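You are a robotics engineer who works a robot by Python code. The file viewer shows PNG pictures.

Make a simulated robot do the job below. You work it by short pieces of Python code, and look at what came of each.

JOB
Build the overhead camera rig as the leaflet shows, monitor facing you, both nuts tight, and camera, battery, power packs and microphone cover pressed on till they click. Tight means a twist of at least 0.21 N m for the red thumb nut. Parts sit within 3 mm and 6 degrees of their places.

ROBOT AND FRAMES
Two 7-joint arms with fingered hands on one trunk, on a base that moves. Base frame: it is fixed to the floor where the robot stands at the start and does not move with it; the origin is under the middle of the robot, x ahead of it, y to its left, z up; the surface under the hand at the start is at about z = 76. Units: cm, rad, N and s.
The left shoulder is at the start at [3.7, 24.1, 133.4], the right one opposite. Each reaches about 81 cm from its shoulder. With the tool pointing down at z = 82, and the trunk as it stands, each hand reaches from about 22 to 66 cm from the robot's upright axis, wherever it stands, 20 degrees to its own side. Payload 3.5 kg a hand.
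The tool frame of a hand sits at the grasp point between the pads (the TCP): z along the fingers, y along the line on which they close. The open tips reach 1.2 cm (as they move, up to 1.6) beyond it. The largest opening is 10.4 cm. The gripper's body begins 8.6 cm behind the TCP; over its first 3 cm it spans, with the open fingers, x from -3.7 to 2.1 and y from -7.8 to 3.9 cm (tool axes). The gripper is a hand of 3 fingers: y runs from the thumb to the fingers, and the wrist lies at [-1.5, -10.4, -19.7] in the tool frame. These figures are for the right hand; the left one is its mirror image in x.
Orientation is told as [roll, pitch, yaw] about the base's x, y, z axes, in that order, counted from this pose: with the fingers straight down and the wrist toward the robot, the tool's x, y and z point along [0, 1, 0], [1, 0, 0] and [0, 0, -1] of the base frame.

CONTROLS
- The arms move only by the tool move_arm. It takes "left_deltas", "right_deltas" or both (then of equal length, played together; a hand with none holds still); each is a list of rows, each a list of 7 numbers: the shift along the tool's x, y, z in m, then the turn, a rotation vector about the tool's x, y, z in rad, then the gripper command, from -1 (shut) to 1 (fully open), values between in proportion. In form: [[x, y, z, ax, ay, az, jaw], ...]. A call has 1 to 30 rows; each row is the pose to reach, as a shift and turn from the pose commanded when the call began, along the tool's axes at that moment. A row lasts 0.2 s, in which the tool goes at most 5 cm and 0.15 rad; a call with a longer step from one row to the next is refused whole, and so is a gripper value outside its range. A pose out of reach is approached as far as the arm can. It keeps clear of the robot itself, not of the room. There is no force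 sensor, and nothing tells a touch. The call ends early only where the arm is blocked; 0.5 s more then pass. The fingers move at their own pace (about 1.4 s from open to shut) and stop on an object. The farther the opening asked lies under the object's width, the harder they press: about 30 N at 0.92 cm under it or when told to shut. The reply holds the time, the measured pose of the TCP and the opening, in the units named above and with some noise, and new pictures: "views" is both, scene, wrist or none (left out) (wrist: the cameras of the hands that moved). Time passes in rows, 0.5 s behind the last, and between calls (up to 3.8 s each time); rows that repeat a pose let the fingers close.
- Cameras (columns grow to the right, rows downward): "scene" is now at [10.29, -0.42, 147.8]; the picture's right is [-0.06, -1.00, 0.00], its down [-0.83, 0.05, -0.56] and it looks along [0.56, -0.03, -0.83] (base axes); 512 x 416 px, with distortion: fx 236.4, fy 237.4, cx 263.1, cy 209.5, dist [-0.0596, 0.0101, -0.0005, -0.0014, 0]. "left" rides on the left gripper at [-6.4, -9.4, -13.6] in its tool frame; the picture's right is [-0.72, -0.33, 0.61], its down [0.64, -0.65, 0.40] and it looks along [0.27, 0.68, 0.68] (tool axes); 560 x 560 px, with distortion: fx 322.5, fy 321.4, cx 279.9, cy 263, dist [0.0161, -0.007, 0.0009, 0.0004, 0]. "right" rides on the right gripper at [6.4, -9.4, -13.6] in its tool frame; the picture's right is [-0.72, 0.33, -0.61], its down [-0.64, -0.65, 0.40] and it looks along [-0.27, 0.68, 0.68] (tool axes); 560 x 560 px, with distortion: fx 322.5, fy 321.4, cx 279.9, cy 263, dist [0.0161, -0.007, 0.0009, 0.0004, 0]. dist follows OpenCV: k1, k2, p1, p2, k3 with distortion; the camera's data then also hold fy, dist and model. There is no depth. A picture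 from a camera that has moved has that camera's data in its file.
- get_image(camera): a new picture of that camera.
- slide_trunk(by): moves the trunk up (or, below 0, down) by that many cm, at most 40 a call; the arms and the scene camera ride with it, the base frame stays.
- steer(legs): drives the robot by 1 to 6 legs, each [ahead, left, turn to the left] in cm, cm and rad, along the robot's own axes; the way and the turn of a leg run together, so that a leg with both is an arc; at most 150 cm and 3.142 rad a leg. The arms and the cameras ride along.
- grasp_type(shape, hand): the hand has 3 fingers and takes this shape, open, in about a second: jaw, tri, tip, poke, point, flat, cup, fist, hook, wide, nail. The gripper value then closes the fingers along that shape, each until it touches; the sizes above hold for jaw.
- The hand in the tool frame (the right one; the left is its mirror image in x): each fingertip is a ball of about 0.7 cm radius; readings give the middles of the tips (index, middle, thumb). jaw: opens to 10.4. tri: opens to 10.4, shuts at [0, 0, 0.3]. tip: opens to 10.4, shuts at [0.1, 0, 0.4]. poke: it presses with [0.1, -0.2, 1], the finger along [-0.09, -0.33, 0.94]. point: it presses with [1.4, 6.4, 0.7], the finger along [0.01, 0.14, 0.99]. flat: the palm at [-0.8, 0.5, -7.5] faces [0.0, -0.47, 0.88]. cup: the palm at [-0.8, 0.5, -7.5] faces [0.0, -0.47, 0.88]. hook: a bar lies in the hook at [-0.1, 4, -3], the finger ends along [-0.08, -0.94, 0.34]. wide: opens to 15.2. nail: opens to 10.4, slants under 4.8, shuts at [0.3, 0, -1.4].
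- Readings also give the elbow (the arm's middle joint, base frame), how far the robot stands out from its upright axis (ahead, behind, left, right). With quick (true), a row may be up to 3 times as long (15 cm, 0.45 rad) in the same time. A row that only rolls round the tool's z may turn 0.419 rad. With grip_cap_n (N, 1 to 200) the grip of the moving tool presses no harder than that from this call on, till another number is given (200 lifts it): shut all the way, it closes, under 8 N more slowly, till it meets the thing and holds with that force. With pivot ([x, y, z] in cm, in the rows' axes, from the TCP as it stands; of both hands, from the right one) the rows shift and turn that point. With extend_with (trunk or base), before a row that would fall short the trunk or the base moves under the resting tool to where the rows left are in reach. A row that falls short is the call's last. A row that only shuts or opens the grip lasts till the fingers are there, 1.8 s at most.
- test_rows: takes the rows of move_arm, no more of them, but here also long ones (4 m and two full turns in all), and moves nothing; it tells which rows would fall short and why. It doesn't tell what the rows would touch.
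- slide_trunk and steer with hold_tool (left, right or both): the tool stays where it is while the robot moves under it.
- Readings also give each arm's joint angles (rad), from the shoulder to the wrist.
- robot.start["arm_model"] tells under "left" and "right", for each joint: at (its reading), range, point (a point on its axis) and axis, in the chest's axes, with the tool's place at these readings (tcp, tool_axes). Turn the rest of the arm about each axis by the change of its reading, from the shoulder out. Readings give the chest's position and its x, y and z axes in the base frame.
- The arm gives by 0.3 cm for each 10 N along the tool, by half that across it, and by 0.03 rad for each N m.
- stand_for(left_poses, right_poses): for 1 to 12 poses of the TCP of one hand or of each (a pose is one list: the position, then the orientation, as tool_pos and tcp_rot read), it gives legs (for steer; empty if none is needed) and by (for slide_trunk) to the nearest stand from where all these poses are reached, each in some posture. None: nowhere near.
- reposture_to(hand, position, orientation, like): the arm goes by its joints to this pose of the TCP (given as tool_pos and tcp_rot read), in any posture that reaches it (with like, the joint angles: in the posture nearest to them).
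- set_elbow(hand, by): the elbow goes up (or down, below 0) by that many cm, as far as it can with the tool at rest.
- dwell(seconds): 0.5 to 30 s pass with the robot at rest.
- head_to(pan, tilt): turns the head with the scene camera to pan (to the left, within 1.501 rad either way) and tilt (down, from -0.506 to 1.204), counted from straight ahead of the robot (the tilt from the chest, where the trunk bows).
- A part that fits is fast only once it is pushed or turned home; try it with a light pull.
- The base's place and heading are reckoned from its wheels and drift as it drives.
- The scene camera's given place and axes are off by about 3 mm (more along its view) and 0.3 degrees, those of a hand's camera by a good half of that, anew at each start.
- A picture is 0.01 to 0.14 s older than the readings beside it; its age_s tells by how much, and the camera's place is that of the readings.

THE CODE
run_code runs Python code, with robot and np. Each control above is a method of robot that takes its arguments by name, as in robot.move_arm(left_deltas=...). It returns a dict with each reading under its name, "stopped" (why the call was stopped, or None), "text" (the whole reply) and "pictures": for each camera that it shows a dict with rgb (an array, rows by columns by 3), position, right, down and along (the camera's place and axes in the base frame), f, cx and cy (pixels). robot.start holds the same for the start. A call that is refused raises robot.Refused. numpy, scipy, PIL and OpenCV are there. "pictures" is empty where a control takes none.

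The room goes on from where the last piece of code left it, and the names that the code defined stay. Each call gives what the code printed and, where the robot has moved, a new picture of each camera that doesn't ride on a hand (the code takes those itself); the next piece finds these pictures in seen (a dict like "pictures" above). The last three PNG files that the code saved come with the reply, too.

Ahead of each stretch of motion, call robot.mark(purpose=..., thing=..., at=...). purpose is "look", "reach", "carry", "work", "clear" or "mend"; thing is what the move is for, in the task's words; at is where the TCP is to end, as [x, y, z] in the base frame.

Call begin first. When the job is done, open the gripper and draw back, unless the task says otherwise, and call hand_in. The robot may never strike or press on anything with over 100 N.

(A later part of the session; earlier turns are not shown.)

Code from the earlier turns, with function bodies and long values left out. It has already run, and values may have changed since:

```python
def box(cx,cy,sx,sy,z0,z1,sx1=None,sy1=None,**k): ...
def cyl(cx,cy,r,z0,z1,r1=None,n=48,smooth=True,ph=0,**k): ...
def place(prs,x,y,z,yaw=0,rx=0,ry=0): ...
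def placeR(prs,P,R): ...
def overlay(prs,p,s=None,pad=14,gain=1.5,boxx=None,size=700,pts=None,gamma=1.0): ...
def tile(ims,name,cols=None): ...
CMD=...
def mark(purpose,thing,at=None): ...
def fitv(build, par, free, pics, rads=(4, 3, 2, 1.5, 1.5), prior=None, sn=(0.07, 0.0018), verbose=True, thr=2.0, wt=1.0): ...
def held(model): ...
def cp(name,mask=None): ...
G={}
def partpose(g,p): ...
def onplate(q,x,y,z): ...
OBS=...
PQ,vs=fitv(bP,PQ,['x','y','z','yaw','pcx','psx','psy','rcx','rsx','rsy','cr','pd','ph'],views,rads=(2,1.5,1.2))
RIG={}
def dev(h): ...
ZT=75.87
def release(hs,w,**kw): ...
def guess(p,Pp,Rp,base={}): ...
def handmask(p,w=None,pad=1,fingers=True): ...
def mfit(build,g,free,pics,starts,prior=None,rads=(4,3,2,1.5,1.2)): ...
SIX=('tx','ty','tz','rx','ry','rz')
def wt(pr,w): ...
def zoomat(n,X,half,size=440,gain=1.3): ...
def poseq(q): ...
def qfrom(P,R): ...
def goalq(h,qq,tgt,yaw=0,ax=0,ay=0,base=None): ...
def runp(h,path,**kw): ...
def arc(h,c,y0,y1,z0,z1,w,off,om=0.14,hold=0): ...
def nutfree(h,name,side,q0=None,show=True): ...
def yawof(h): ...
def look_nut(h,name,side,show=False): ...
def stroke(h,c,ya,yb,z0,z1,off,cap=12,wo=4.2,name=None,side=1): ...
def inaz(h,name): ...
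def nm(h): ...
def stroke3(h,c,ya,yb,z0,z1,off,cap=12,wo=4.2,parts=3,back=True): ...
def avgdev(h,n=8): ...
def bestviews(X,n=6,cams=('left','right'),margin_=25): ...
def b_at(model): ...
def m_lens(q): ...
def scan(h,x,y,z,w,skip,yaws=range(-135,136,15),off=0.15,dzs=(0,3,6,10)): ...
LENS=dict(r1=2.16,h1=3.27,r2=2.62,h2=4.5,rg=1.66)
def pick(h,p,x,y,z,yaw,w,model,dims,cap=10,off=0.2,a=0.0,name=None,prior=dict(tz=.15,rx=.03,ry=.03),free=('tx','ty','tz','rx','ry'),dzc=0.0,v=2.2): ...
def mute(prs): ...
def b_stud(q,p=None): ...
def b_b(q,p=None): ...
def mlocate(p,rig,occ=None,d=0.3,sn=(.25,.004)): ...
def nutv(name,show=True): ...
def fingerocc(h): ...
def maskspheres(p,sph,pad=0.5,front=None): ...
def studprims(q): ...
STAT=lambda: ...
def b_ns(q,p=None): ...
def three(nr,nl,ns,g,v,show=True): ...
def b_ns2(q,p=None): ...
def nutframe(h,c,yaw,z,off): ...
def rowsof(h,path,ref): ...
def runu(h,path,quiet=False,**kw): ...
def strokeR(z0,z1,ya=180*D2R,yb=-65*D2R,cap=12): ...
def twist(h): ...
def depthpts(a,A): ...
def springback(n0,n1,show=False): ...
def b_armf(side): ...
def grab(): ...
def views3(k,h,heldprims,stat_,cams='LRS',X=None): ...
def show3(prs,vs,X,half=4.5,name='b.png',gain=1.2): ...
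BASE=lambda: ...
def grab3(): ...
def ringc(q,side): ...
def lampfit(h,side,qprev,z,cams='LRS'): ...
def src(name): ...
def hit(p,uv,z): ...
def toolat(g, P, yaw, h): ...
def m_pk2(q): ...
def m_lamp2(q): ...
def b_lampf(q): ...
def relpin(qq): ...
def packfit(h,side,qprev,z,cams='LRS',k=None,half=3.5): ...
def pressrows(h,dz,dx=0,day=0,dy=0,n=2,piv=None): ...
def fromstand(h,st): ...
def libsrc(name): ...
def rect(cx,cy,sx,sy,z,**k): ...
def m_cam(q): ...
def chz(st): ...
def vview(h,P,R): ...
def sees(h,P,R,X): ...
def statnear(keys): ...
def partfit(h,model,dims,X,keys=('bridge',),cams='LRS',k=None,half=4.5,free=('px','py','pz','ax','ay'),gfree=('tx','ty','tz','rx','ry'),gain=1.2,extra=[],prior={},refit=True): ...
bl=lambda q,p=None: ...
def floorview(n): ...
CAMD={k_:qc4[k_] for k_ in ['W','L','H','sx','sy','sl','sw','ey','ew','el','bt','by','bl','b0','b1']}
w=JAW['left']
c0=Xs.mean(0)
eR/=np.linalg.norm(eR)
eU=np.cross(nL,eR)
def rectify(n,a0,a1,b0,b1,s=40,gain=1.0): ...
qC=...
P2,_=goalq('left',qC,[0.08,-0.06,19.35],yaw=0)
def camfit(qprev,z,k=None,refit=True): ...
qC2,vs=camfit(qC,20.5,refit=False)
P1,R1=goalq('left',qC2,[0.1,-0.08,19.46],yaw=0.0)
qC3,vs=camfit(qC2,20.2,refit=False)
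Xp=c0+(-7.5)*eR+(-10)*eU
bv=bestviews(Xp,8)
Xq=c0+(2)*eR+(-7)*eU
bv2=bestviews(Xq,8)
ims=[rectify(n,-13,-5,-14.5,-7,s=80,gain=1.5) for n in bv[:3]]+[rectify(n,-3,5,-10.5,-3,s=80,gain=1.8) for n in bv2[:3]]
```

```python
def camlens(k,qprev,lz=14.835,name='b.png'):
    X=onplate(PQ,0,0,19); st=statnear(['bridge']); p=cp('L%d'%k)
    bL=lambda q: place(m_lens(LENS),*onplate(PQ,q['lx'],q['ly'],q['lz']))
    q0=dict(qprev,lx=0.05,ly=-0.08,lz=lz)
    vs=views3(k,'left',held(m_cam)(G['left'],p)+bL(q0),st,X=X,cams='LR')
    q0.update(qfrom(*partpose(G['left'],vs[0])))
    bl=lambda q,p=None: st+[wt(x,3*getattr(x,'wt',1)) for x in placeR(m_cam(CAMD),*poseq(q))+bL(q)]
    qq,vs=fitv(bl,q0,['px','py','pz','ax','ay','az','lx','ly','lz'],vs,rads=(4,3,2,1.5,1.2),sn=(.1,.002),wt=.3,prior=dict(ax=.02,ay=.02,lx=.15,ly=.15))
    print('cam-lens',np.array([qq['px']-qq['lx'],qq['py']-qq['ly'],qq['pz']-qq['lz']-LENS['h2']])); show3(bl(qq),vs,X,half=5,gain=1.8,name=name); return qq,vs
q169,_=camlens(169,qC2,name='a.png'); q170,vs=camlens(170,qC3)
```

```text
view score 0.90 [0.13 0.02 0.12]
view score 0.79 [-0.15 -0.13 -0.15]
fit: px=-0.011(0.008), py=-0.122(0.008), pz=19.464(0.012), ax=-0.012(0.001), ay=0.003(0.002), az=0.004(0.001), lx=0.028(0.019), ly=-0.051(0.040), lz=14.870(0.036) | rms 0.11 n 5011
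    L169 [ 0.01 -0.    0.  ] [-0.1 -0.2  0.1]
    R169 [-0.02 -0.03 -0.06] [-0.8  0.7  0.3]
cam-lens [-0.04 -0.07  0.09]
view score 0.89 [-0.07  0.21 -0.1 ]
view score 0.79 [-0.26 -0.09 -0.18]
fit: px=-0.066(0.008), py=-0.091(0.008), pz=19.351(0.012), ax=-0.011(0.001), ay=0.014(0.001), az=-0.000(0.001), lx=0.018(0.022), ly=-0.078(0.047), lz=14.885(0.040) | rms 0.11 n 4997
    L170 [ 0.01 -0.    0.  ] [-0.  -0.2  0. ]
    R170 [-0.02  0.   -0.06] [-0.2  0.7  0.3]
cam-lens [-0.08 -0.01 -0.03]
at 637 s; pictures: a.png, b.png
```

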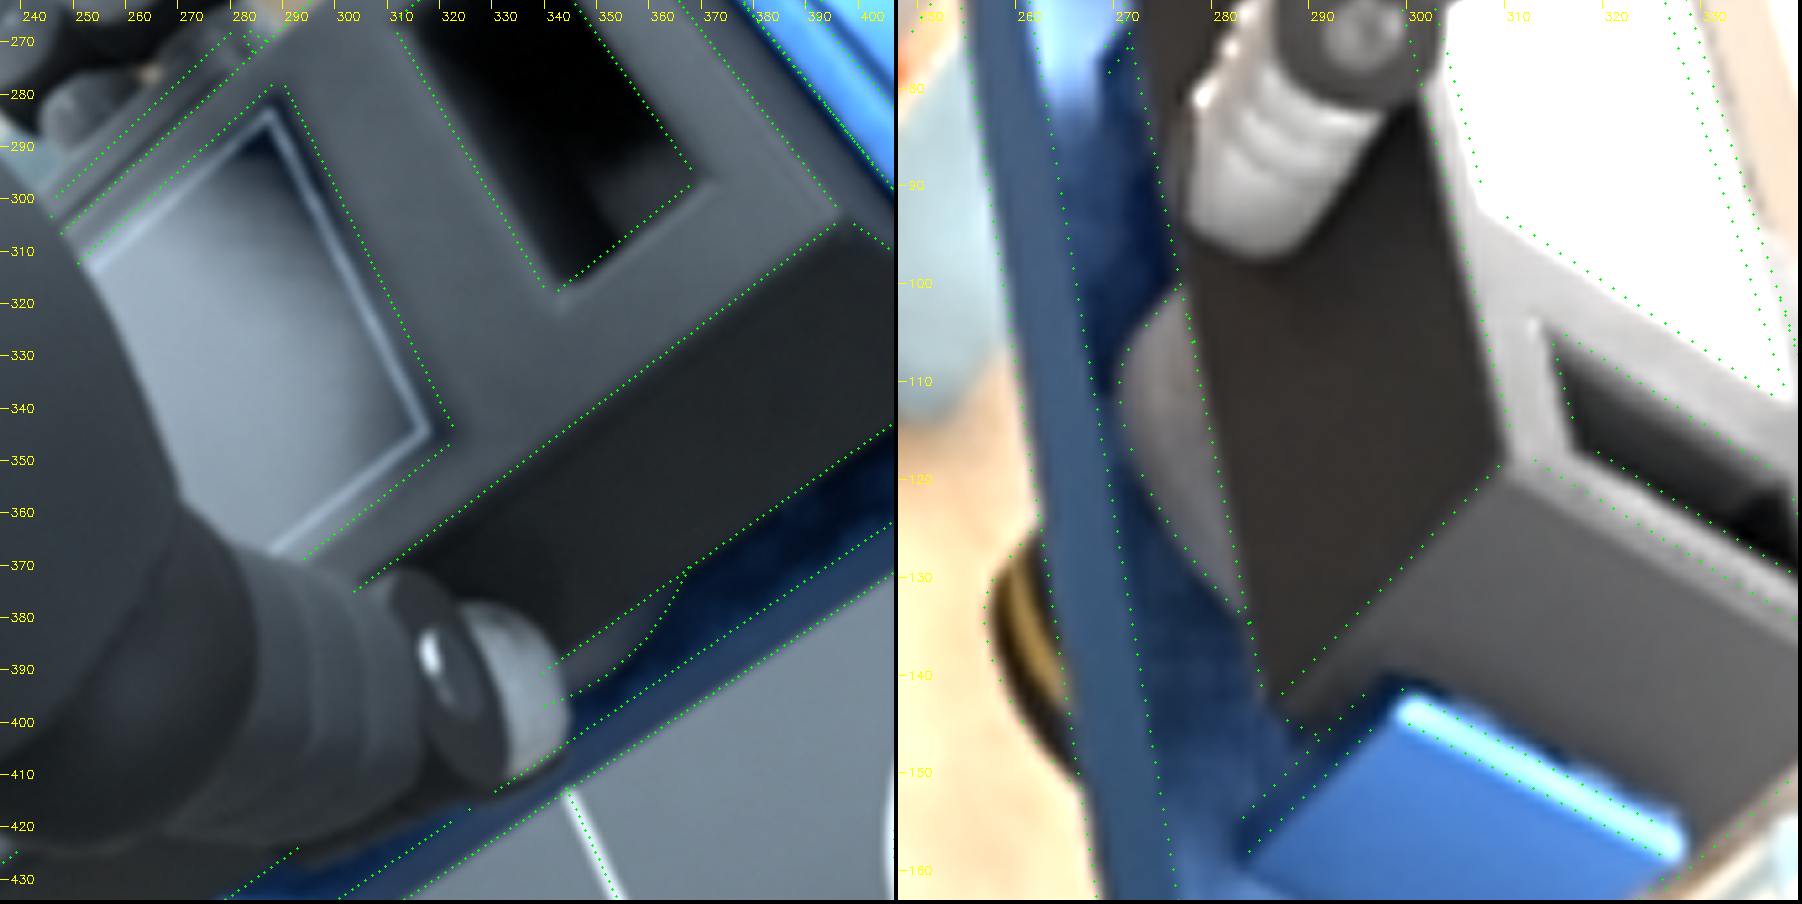

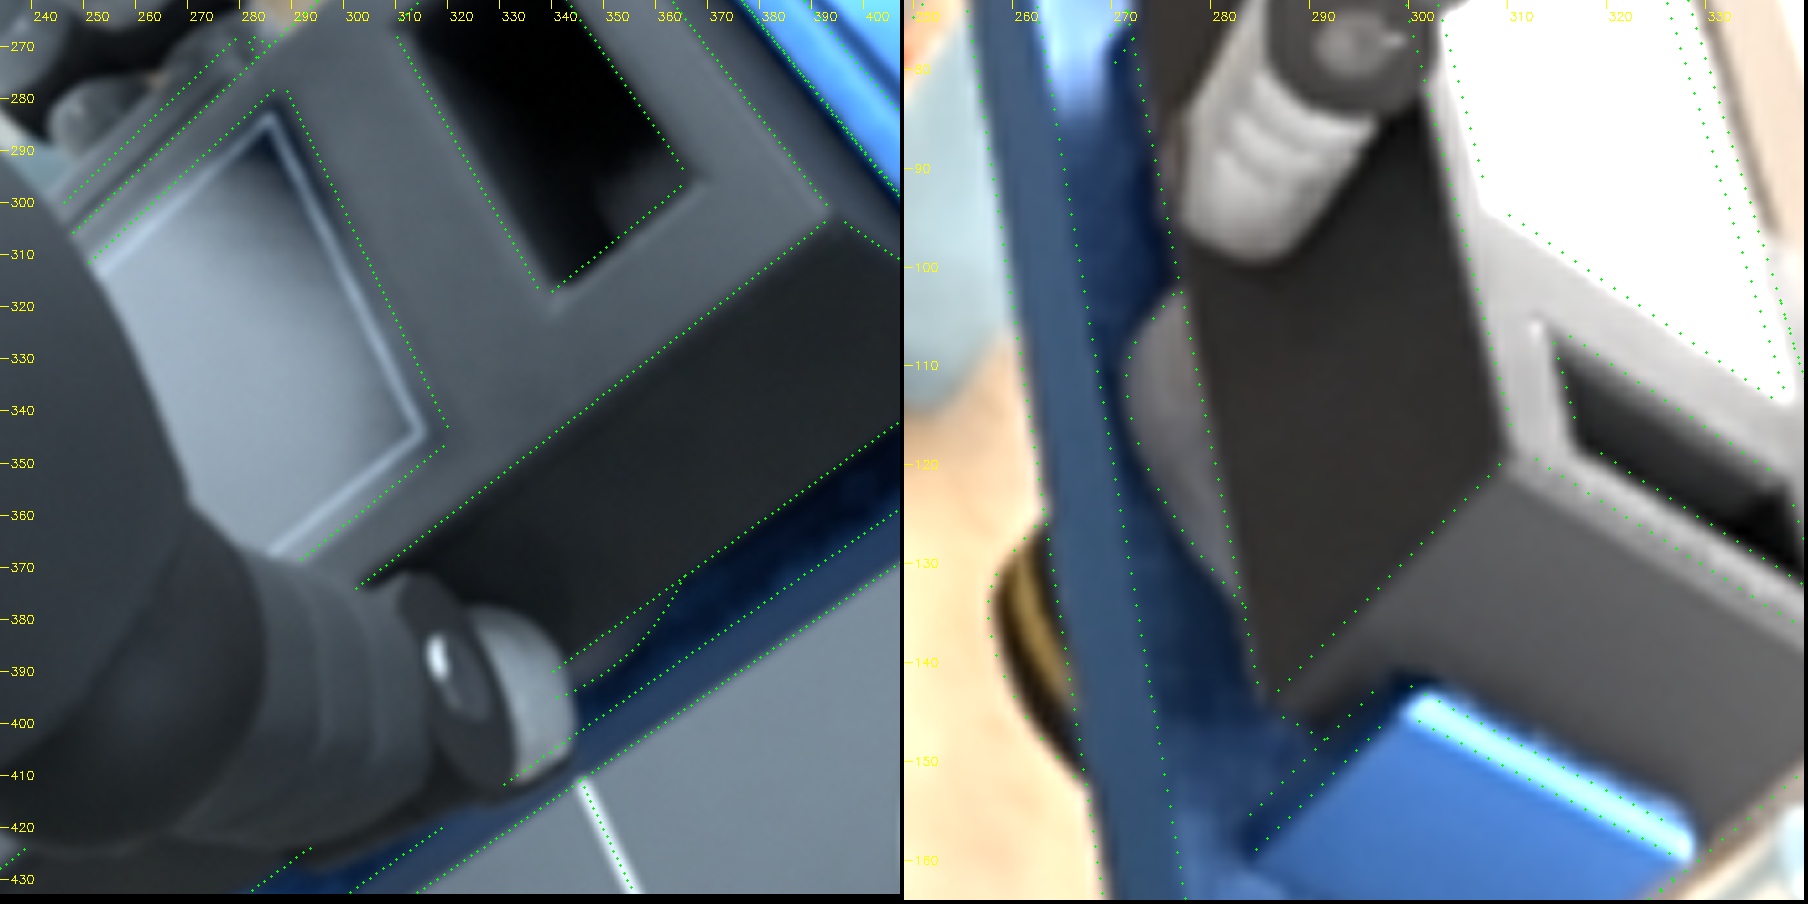

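```python
Pc,Rc=CMD['left']
runp('left',[(Pc+[0,0,-0.3],Rc,w)]); 
runp('left',[(Pc+[0,0,0.3],Rc,w),(Pc+[0,0,0.7],Rc,w),(Pc+[0,0,1.05],Rc,w)])
k=grab3(); q171,vs=camlens(k,qC3,lz=15.05)
```

```text
left t=637.7 [ 53.64 -64.92  98.63] rpy [ 2.86 -0.8   0.12] dev [ 0.   -0.07  0.68] drot(mrad) [-1.  6. -1.] w 5.38 elb [ 31. -40. 122.] q [ 0.77 -0.03 -1.45  1.35  0.1  -1.32  1.26]
left t=638.6 [ 53.54 -64.72  98.94] rpy [ 2.86 -0.52  0.12] dev [-0.09  0.12 -0.36] drot(mrad) [-1. 11. -1.] w 5.4 elb [ 31. -39. 122.] q [ 0.77 -0.02 -1.45  1.37  0.1  -1.34  1.26]
view score 0.89 [0.06 0.05 0.  ]
view score 0.79 [-0.21 -0.13 -0.13]
fit: px=-0.072(0.008), py=-0.093(0.008), pz=19.357(0.012), ax=-0.011(0.001), ay=0.011(0.002), az=-0.001(0.001), lx=0.020(0.024), ly=-0.085(0.051), lz=14.883(0.043) | rms 0.11 n 4989
    L171 [ 0.01 -0.    0.02] [-0.2 -0.1  0. ]
    R171 [-0.02 -0.02 -0.06] [-0.6  0.7  0.3]
cam-lens [-0.09 -0.01 -0.03]
at 639 s; pictures: scene, b.png
```

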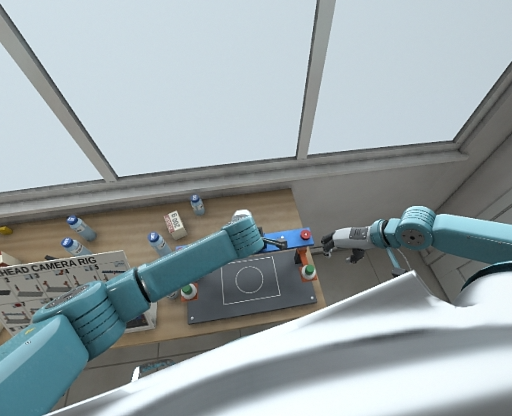

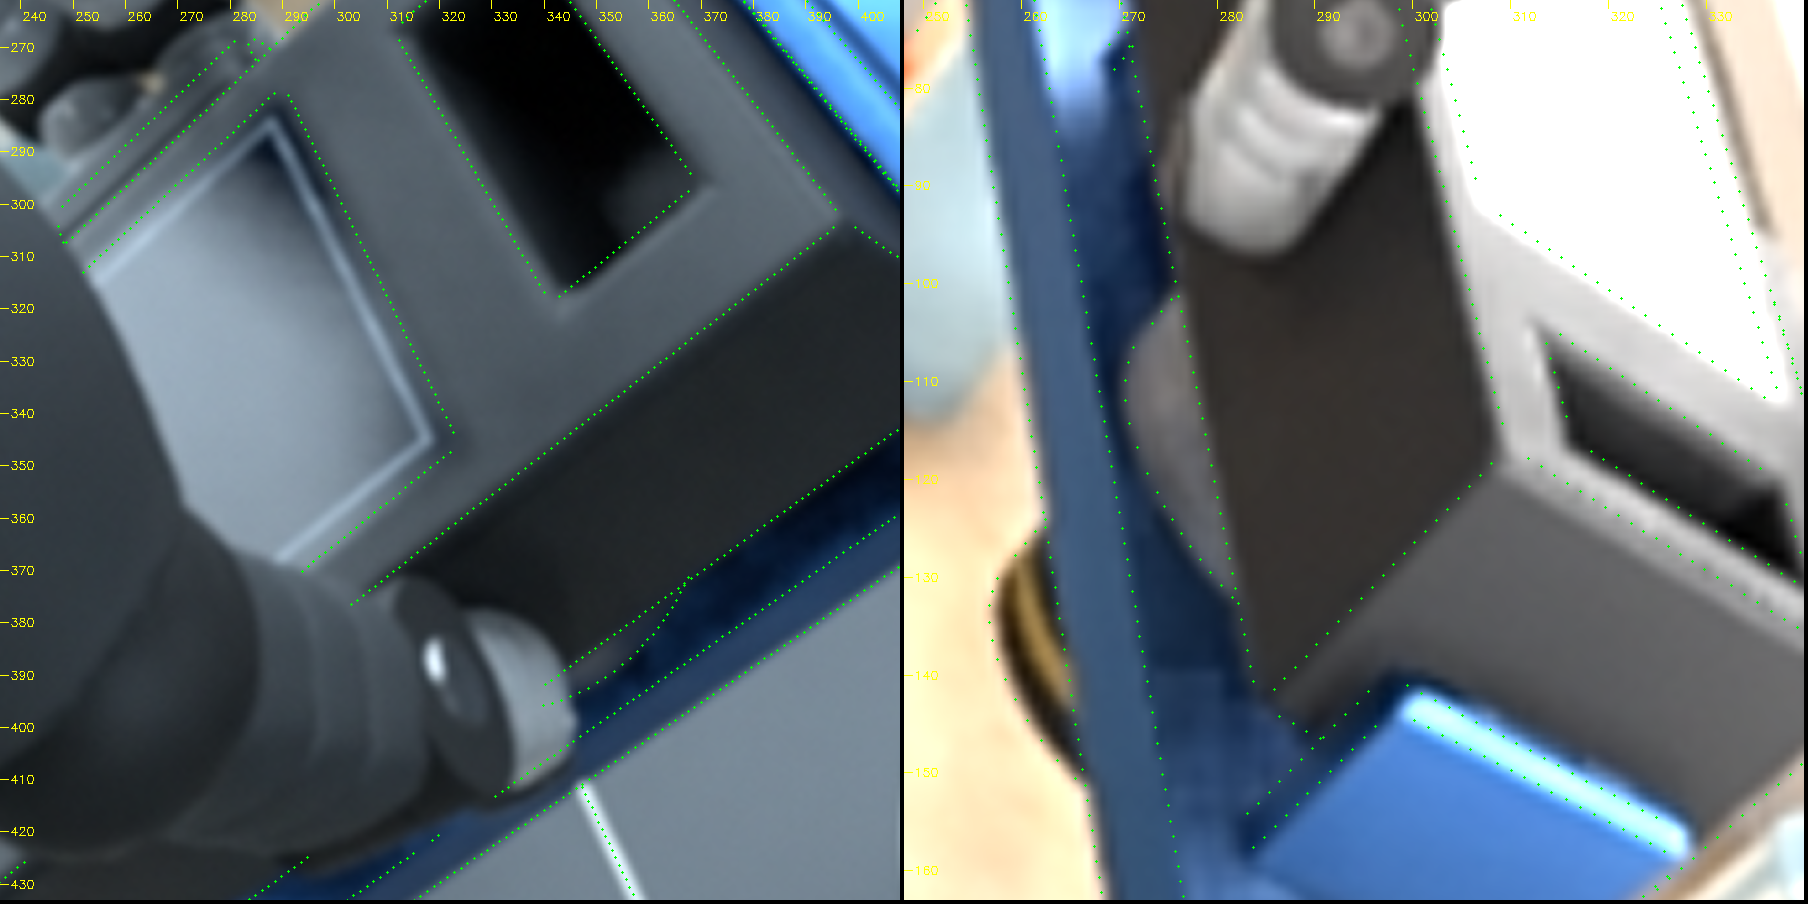

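```python
Pc,Rc=CMD['left']
runp('left',[(Pc+[0,0,-0.42],Rc,w)])
mark('clear','camera',Pc+[0,0,14])
release(['left'],8.2)
QCAM=dict(px=-0.07,py=-0.092,pz=19.353,ax=-0.011,ay=0.012,az=0.0)
RIG['cam']=placeR(m_cam(CAMD),*poseq(QCAM)); OBS['camP']=[RIG['cam'][0],RIG['cam'][3]]; EX={}
Xm=np.array([65.8,4,ZT+3]); bv=bestviews(Xm,16); print(bv)
tile([zoomat(n,Xm,6,size=480,gain=1.5) for n in bv[:12]],'a.png',cols=4)
```

```text
left t=639.2 [ 53.51 -64.75  98.84] rpy [ 2.81 -0.69  0.18] dev [-0.13  0.09 -0.04] drot(mrad) [-2.  8.  0.] w 5.4 elb [ 30. -40. 122.] q [ 0.77 -0.02 -1.45  1.36  0.1  -1.33  1.26]
left t=640.6 [ 53.69 -64.81  98.81] rpy [ 2.98 -1.15  0.18] dev [ 0.06  0.03 -0.07] drot(mrad) [1. 0. 0.] w 8.29 elb [ 30. -39. 122.] q [ 0.76 -0.02 -1.45  1.36  0.09 -1.33  1.26]
['R25', 'R24', 'R152', 'R20', 'R19', 'R134', 'R151', 'R17', 'R26', 'R18', 'R133', 'L93', 'R1', 'L0', 'R130', 'R40']
at 641 s; pictures: scene, a.png
```

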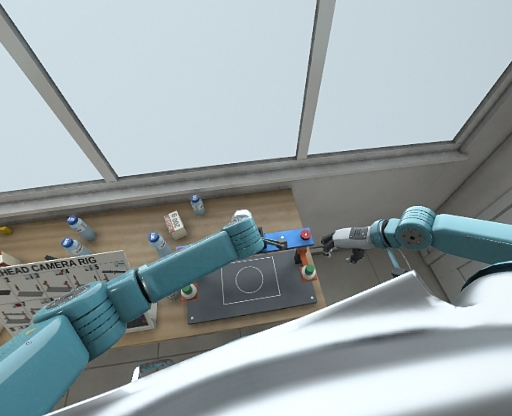

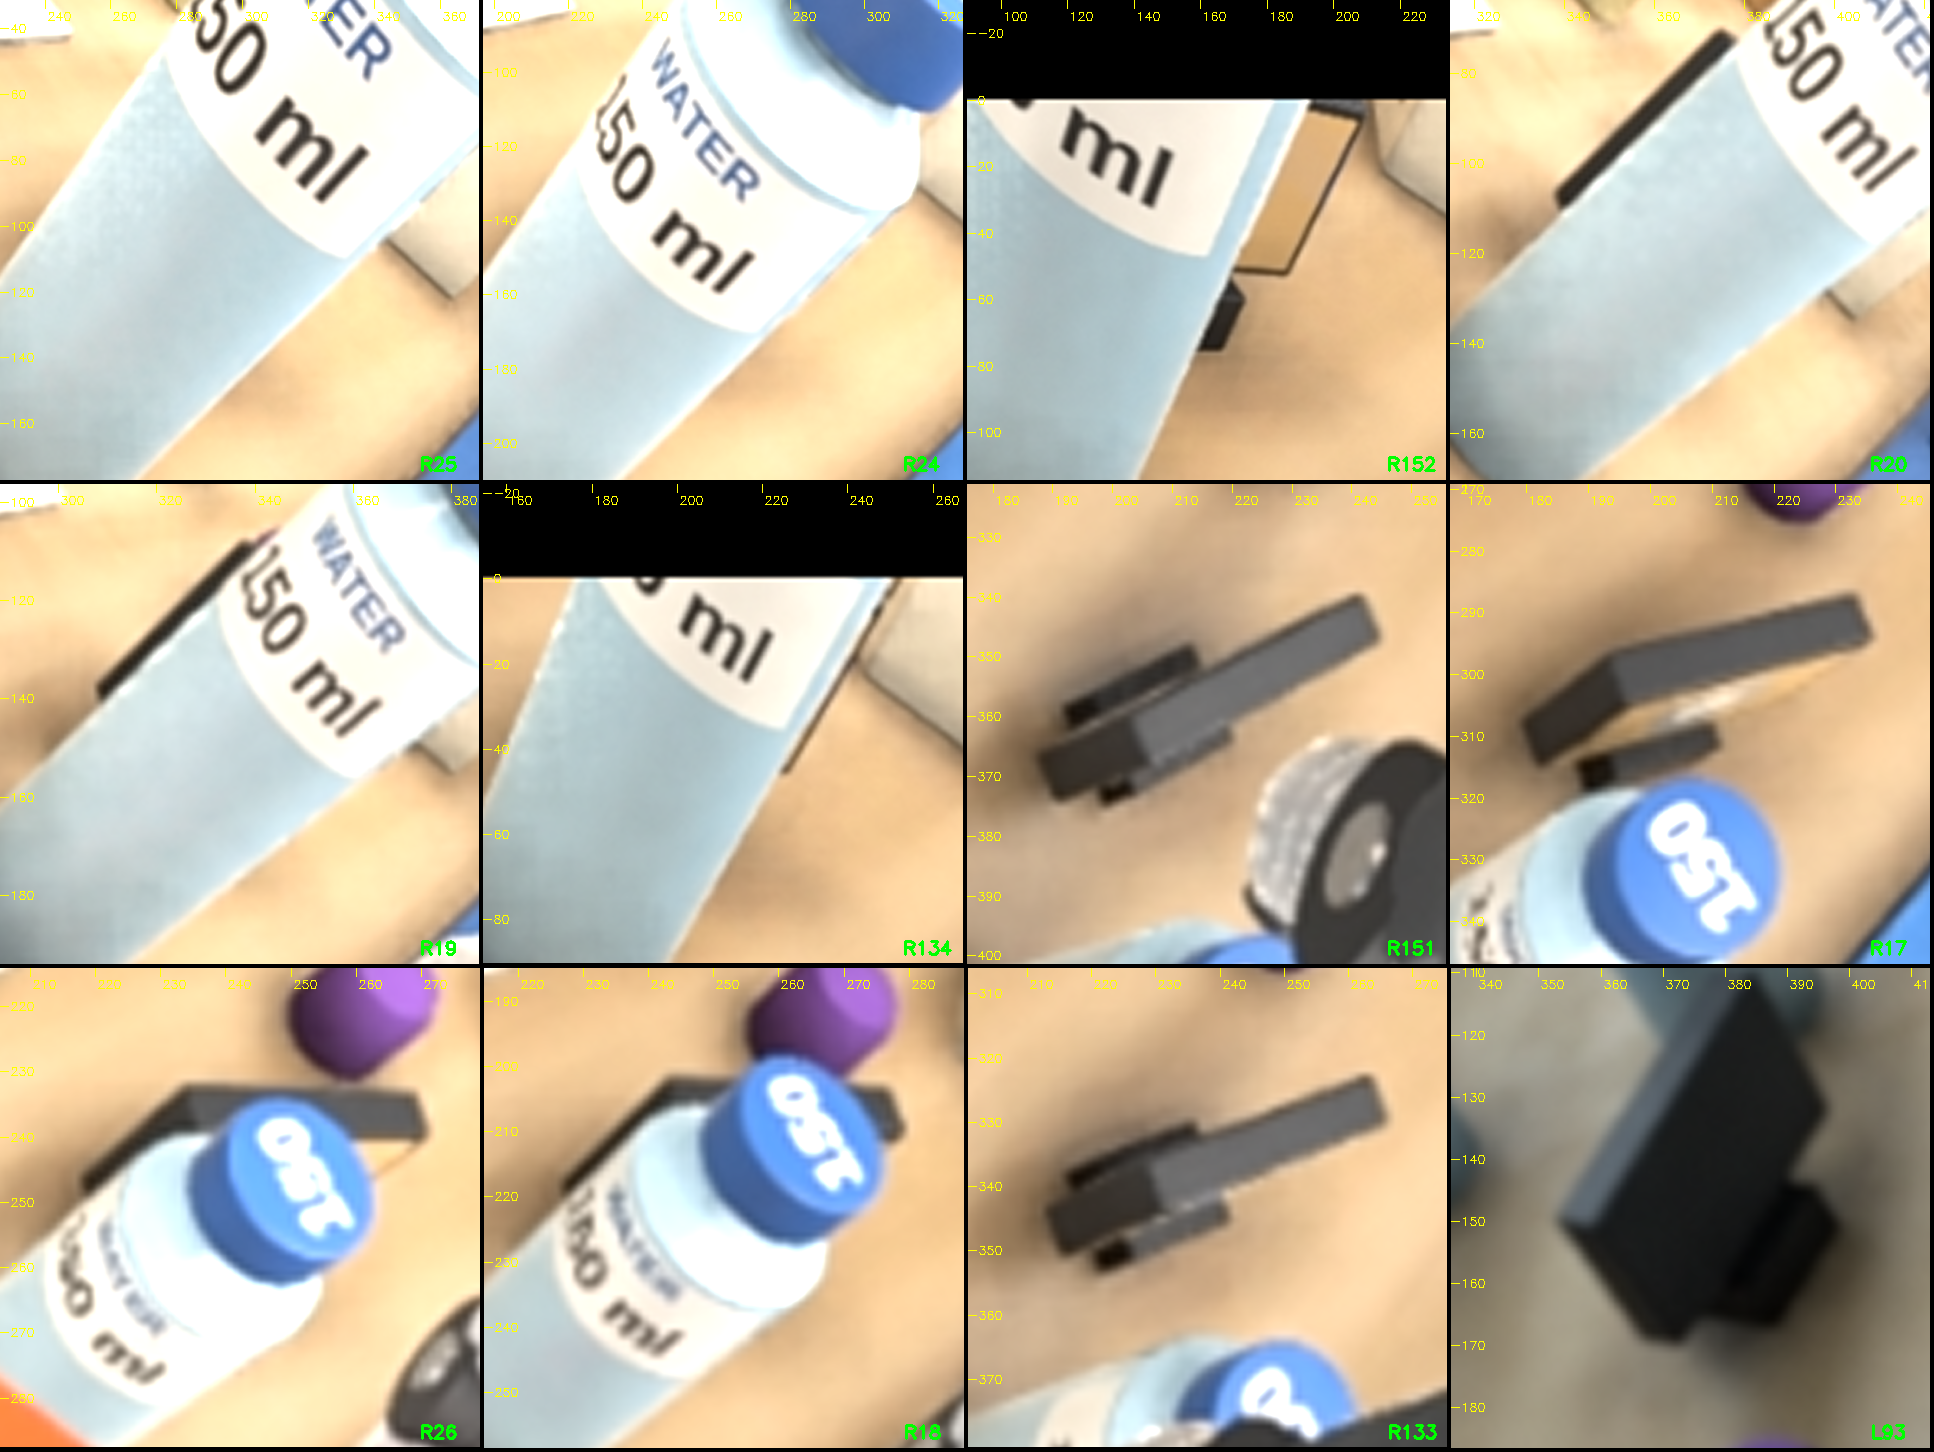

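```python
def ray(p,uv):
    X=hit(p,uv,ZT); d=X-p['position']; return p['position'],d/np.linalg.norm(d)
def tri(*obs):
    A=np.zeros((3,3)); b=np.zeros(3); rs=[ray(cp(n),uv) for n,uv in obs]
    for o,d in rs: M=np.eye(3)-np.outer(d,d); A+=M; b+=M@o
    X=np.linalg.solve(A,b); return X,[round(float(np.linalg.norm(np.cross(X-o,d))),2) for o,d in rs]
for nm_,o in {'near-top-back':[('R151',(203,360.5)),('R133',(227,336)),('R17',(194,297)),('L93',(359,150.5))],'near-top-front':[('R151',(205.5,367.5)),('R133',(229.5,342.5)),('R17',(196,303.5)),('L93',(353,149.5))],'far-top-back':[('R151',(241.5,339.5)),('R133',(263,323)),('R17',(233.5,287))],'near-bot-back':[('R151',(187.5,367.5)),('R133',(210.5,344)),('R17',(179.5,307.5)),('L93',(372.5,170))]}.items():
    print(nm_,tri(*o))
print([hit(cp('R151'),uv,ZT+6.6) for uv in[(203,360.5),(205.5,367.5),(241.5,339.5),(245,346.5)]])
```

```text
near-top-back (array([64.73,  3.69, 79.03]), [1.05, 1.13, 1.48, 3.33])
near-top-front (array([65.71,  3.21, 79.08]), [1.12, 1.12, 1.52, 3.43])
far-top-back (array([65.81,  7.19, 83.08]), [0.11, 0.13, 0.13])
near-bot-back (array([64.71,  3.54, 73.88]), [1.04, 1.19, 1.51, 3.43])
[array([63.28,  1.05, 82.47]), array([64.14,  0.59, 82.47]), array([66.04,  7.47, 82.47]), array([67.11,  7.04, 82.47])]
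at 641 s; pictures: none, as the robot has not moved
```

```python
for nm_,o in {'near-top-back':[('R151',(203,360.5)),('R133',(227,336)),('R17',(194,297))],'near-bot-back':[('R151',(187.5,367.5)),('R133',(210.5,344)),('R17',(179.5,307.5))],'foot top front near':[('R151',(203.5,371)),('R133',(222.5,348)),('R17',(193,313.5))],'foot top front far':[('R151',(220,364.5)),('R133',(239.5,345)),('R17',(211.5,311.5))]}.items():
    print(nm_,tri(*o))
def m_mon(q): return [box(0,0,q['fx'],q['fy'],0,q['fh']),box(0,0,q['t'],q['Wm'],q['z0'],q['z1'])]
qm=dict(x=64.95,y=4.0,a=np.pi-0.43,fx=2.6,fy=3.2,fh=1.6,t=1.1,Wm=6.9,z0=2.4,z1=7.0)
ns=['R151','R133','R17','L93','L130','R152']
vv=[handmask(cp(n)) for n in ns]
tile([overlay(b_at(m_mon)(qm),v,size=600,pad=12,gain=1.5) for v in vv],'a.png',cols=3)
```

```text
near-top-back (array([63.02,  0.96, 82.9 ]), [0.19, 0.27, 0.18])
near-bot-back (array([62.97,  0.84, 78.21]), [0.19, 0.3, 0.21])
foot top front near (array([64.99,  1.96, 78.16]), [0.35, 0.45, 0.14])
foot top front far (array([66.71,  4.61, 78.03]), [0.2, 0.31, 0.2])
at 641 s; pictures: a.png
```

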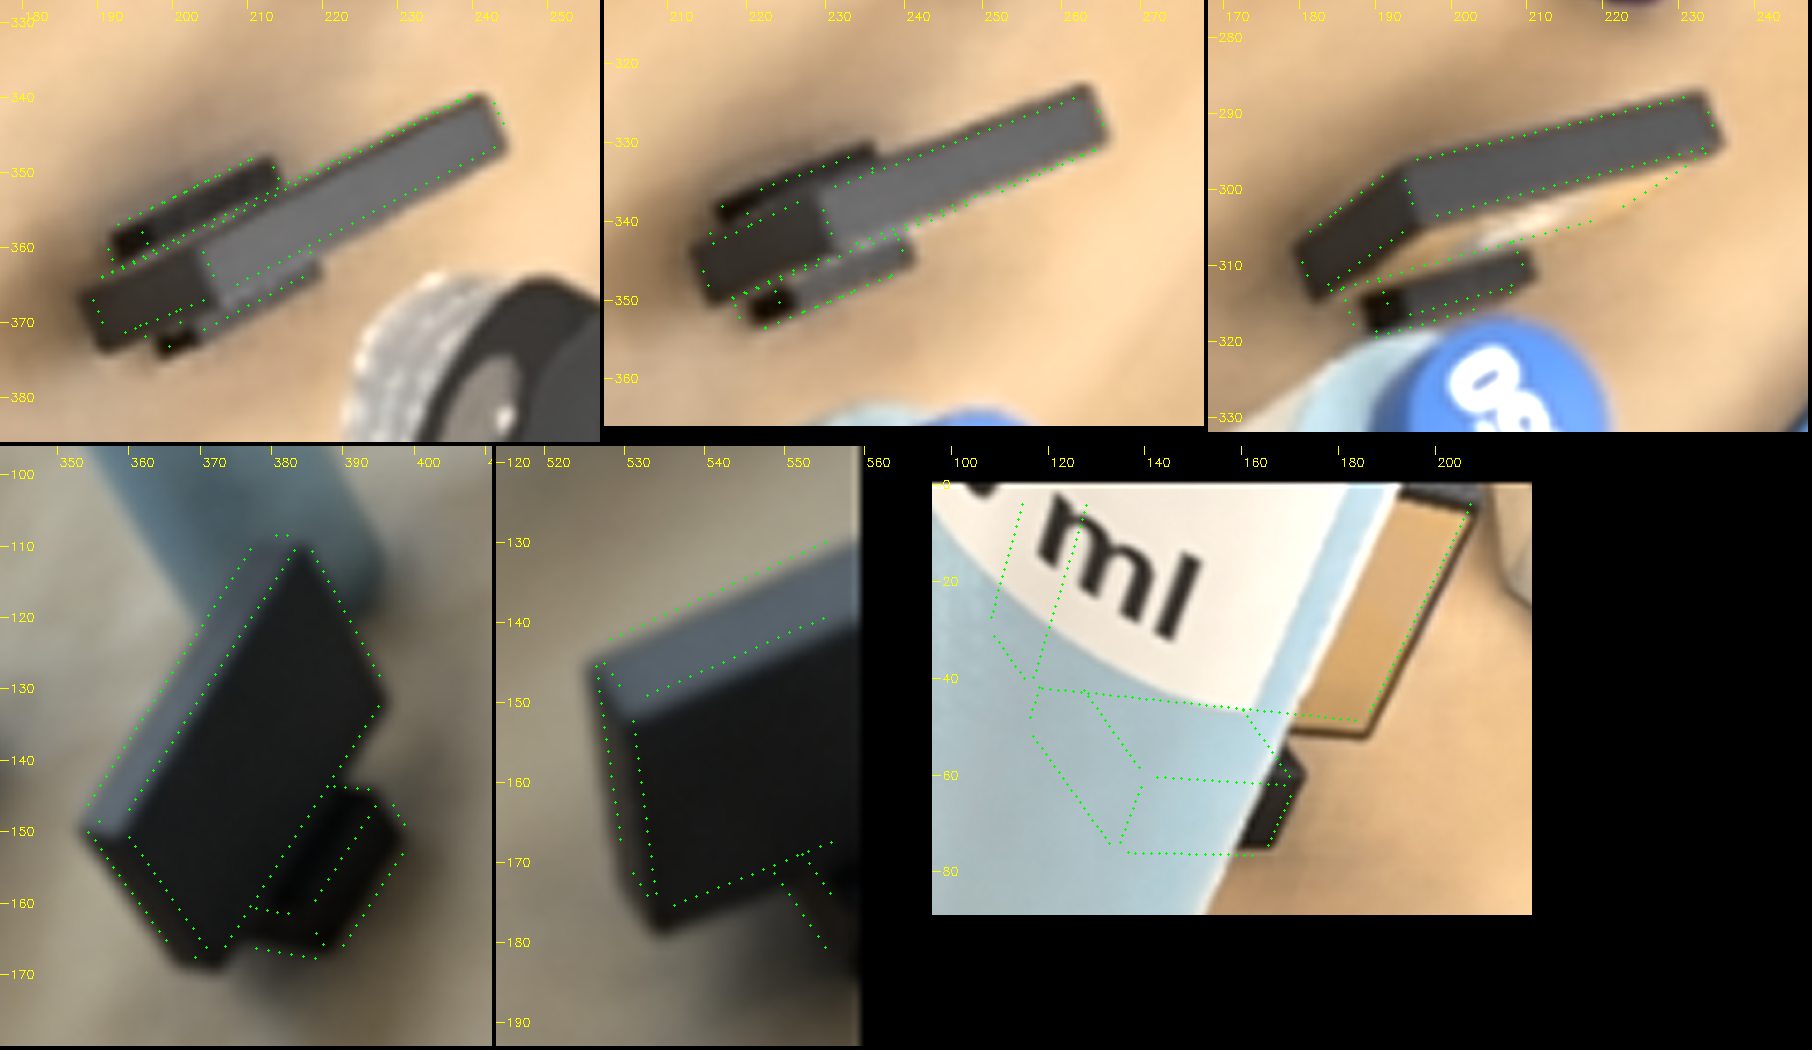

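```python
vv=[handmask(cp(n)) for n in ['R151','R133','L93','R17']]
qm,vv=fitv(b_at(m_mon),dict(qm,Wm=7.0,t=1.2,fh=1.8,fy=3.0,z0=2.3),['x','y','a'],vv,sn=(.2,.001),rads=(4,3,2,1.5))
qm,vv=fitv(b_at(m_mon),qm,['x','y','a','fx','fy','fh','t','Wm','z0','z1'],vv,sn=(.1,.001),rads=(3,2,1.5,1.2))
tile([overlay(b_at(m_mon)(qm),v,size=480,pad=12,gain=1.5) for v in vv],'a.png',cols=4)
ims=[]
for X,hf in[([83.9,4.3,ZT+2.4],3.5),([84.8,33.8,ZT+1.8],3.5),([62.5,13.5,ZT+1.7],3)]:
    bv=bestviews(np.array(X),7); print(bv); ims+=[zoomat(n,np.array(X),hf,size=280,gain=1.3) for n in bv]
tile(ims,'b.png',cols=7)
```

```text
fit: x=64.966(0.106), y=3.942(0.117), a=2.729(0.003) | rms 0.33 n 435
    R151 [-0.05 -0.06  0.18] [-0.2  0.1 -0.1]
    R133 [0.01 0.16 0.09] [-0.  -0.1 -0.2]
    L93 [ 0.03 -0.15 -0.01] [ 0.1 -0.1  0. ]
    R17 [-0.11 -0.01  0.07] [-0.1 -0.1  0.1]
fit: x=65.011(0.059), y=3.975(0.068), a=2.725(0.003), fx=2.743(0.027), fy=3.007(0.054), fh=1.839(0.077), t=1.322(0.015), Wm=6.968(0.034), z0=1.965(0.059), z1=6.787(0.049) | rms 0.23 n 438
    R151 [-0.03  0.02 -0.  ] [-0.  -0.2  0.1]
    R133 [-0.05  0.05 -0.01] [-0.2 -0.4 -0. ]
    L93 [ 0.05  0.14 -0.02] [-0.6  0.2  0.4]
    R17 [-0.02  0.08  0.01] [-0.5 -0.1 -0.1]
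['R153', 'R152', 'R135', 'R134', 'L148', 'L130', 'R151']
['L150', 'L42', 'L149', 'L41', 'R47', 'L132', 'L131']
['L132', 'L131', 'R25', 'R24', 'L130', 'R99', 'L93']
at 641 s; pictures: a.png, b.png
```

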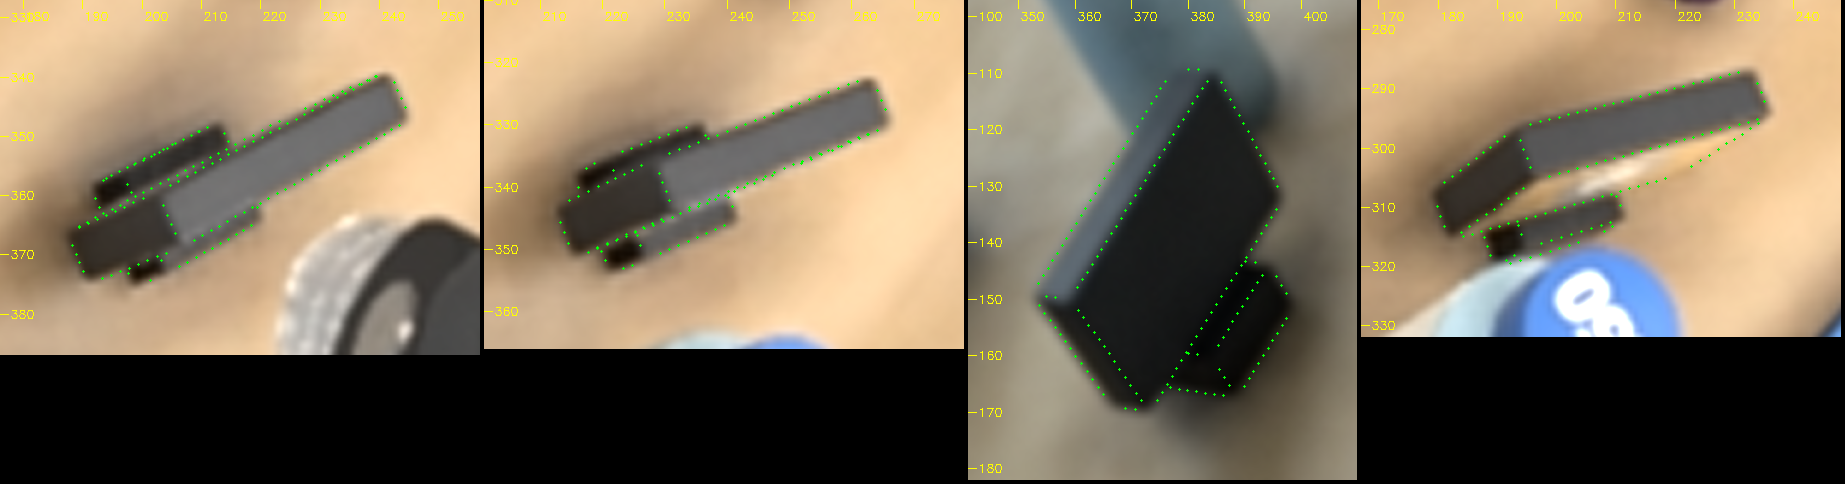

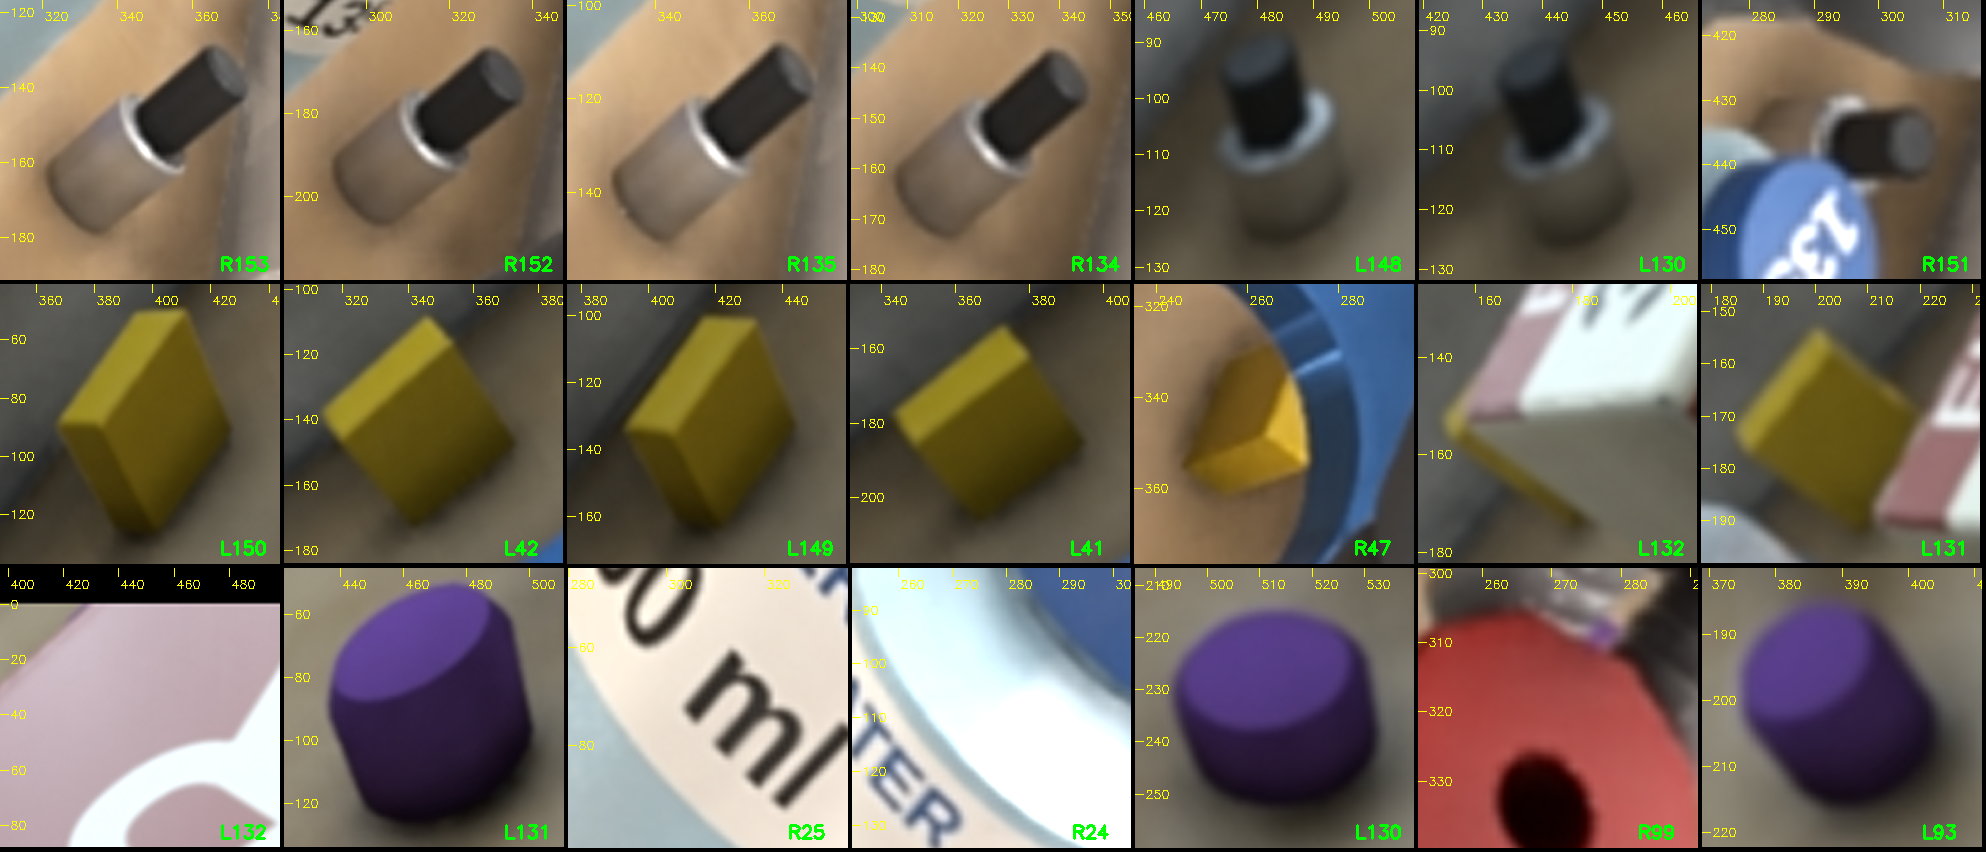

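```python
MON={k_:qm[k_] for k_ in ['fx','fy','fh','t','Wm','z0','z1']}
def m_mic(q): return [cyl(0,0,q['r1'],0,q['h1'],n=32),cyl(0,0,q['r2'],q['h1'],q['h2'],n=32)]
def m_bat(q): return [box(0,0,q['bl'],q['bw'],0,q['bh'])]
def m_cov(q): return [cyl(0,0,q['r'],0,q['h1'],use='bv'),cyl(0,0,q['r'],q['h1'],q['h'],q['rt'],use='tv')]
def fitobj(model,q0,pose,dims,ns,sn=.15):
    vv=[handmask(cp(n)) for n in ns]
    q=mfit(b_at(model),q0,pose,vv,[{},{'x':.3},{'x':-.3},{'y':.3},{'y':-.3}],rads=(6,4,3,2))
    q,vv=fitv(b_at(model),q,pose+dims,vv,sn=(sn,.001),rads=(4,3,2,1.5,1.2,1.2))
    return q,[overlay(b_at(model)(q),v,size=470,pad=8,gain=1.4) for v in vv]
qmi,i1=fitobj(m_mic,dict(x=83.9,y=4.3,r1=1.1,h1=2.7,r2=0.75,h2=4.9),['x','y'],['r1','h1','r2','h2'],['R153','R152','L148','L130'])
qb,i2=fitobj(m_bat,dict(x=84.8,y=33.8,a=np.pi/2,bl=3.1,bw=1.25,bh=3.6),['x','y','a'],['bl','bw','bh'],['L150','L42','L149','L41'])
qv,i3=fitobj(m_cov,dict(x=62.5,y=13.5,r=1.7,h1=2.7,h=3.3,rt=1.4),['x','y'],['r','h1','h','rt'],['L131','L130','L93','R151'])
tile(i1+i2+i3,'a.png',cols=4)
```

```text
score 0.45 {'x': 83.935, 'y': 4.367}
fit: x=83.939(0.088), y=4.409(0.099), r1=1.202(0.008), h1=2.610(0.018), r2=0.748(0.007), h2=4.932(0.022) | rms 0.19 n 487
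    R153 [-0.11  0.02 -0.06] [-0.1 -0.2 -0.1]
    R152 [-0.06  0.08 -0.01] [-0.2 -0.2 -0. ]
    L148 [-0.04  0.12  0.11] [-0.3 -0.2  0. ]
    L130 [-0.02 -0.    0.06] [-0.  -0.1 -0.1]
score 0.33 {'x': 84.563, 'y': 33.828, 'a': 1.601}
fit: x=84.630(0.106), y=33.834(0.081), a=1.620(0.005), bl=3.177(0.016), bw=1.442(0.012), bh=3.595(0.020) | rms 0.18 n 434
    L150 [-0.07  0.03 -0.11] [-0.1  0.2 -0.1]
    L42 [ 0.17 -0.07  0.19] [-0.1  0.2  0.1]
    L149 [-0.05  0.05 -0.12] [ 0.  0. -0.]
    L41 [0.05 0.   0.03] [ 0.   0.1 -0.1]
score 0.58 {'x': 62.611, 'y': 13.394}
fit: x=62.649(0.086), y=13.439(0.087), r=1.678(0.008), h1=2.619(0.071), h=3.244(0.024), rt=1.399(0.006) | rms 0.14 n 366
    L131 [ 0.02 -0.01  0.14] [-0.1 -0.2  0.1]
    L130 [-0.04 -0.03 -0.03] [-0.  -0.1  0. ]
    L93 [ 0.06  0.13 -0.02] [-0.2  0.1  0.1]
    R151 [-0.13  0.05 -0.05] [-0.2 -0.4  0. ]
at 641 s; pictures: a.png
```

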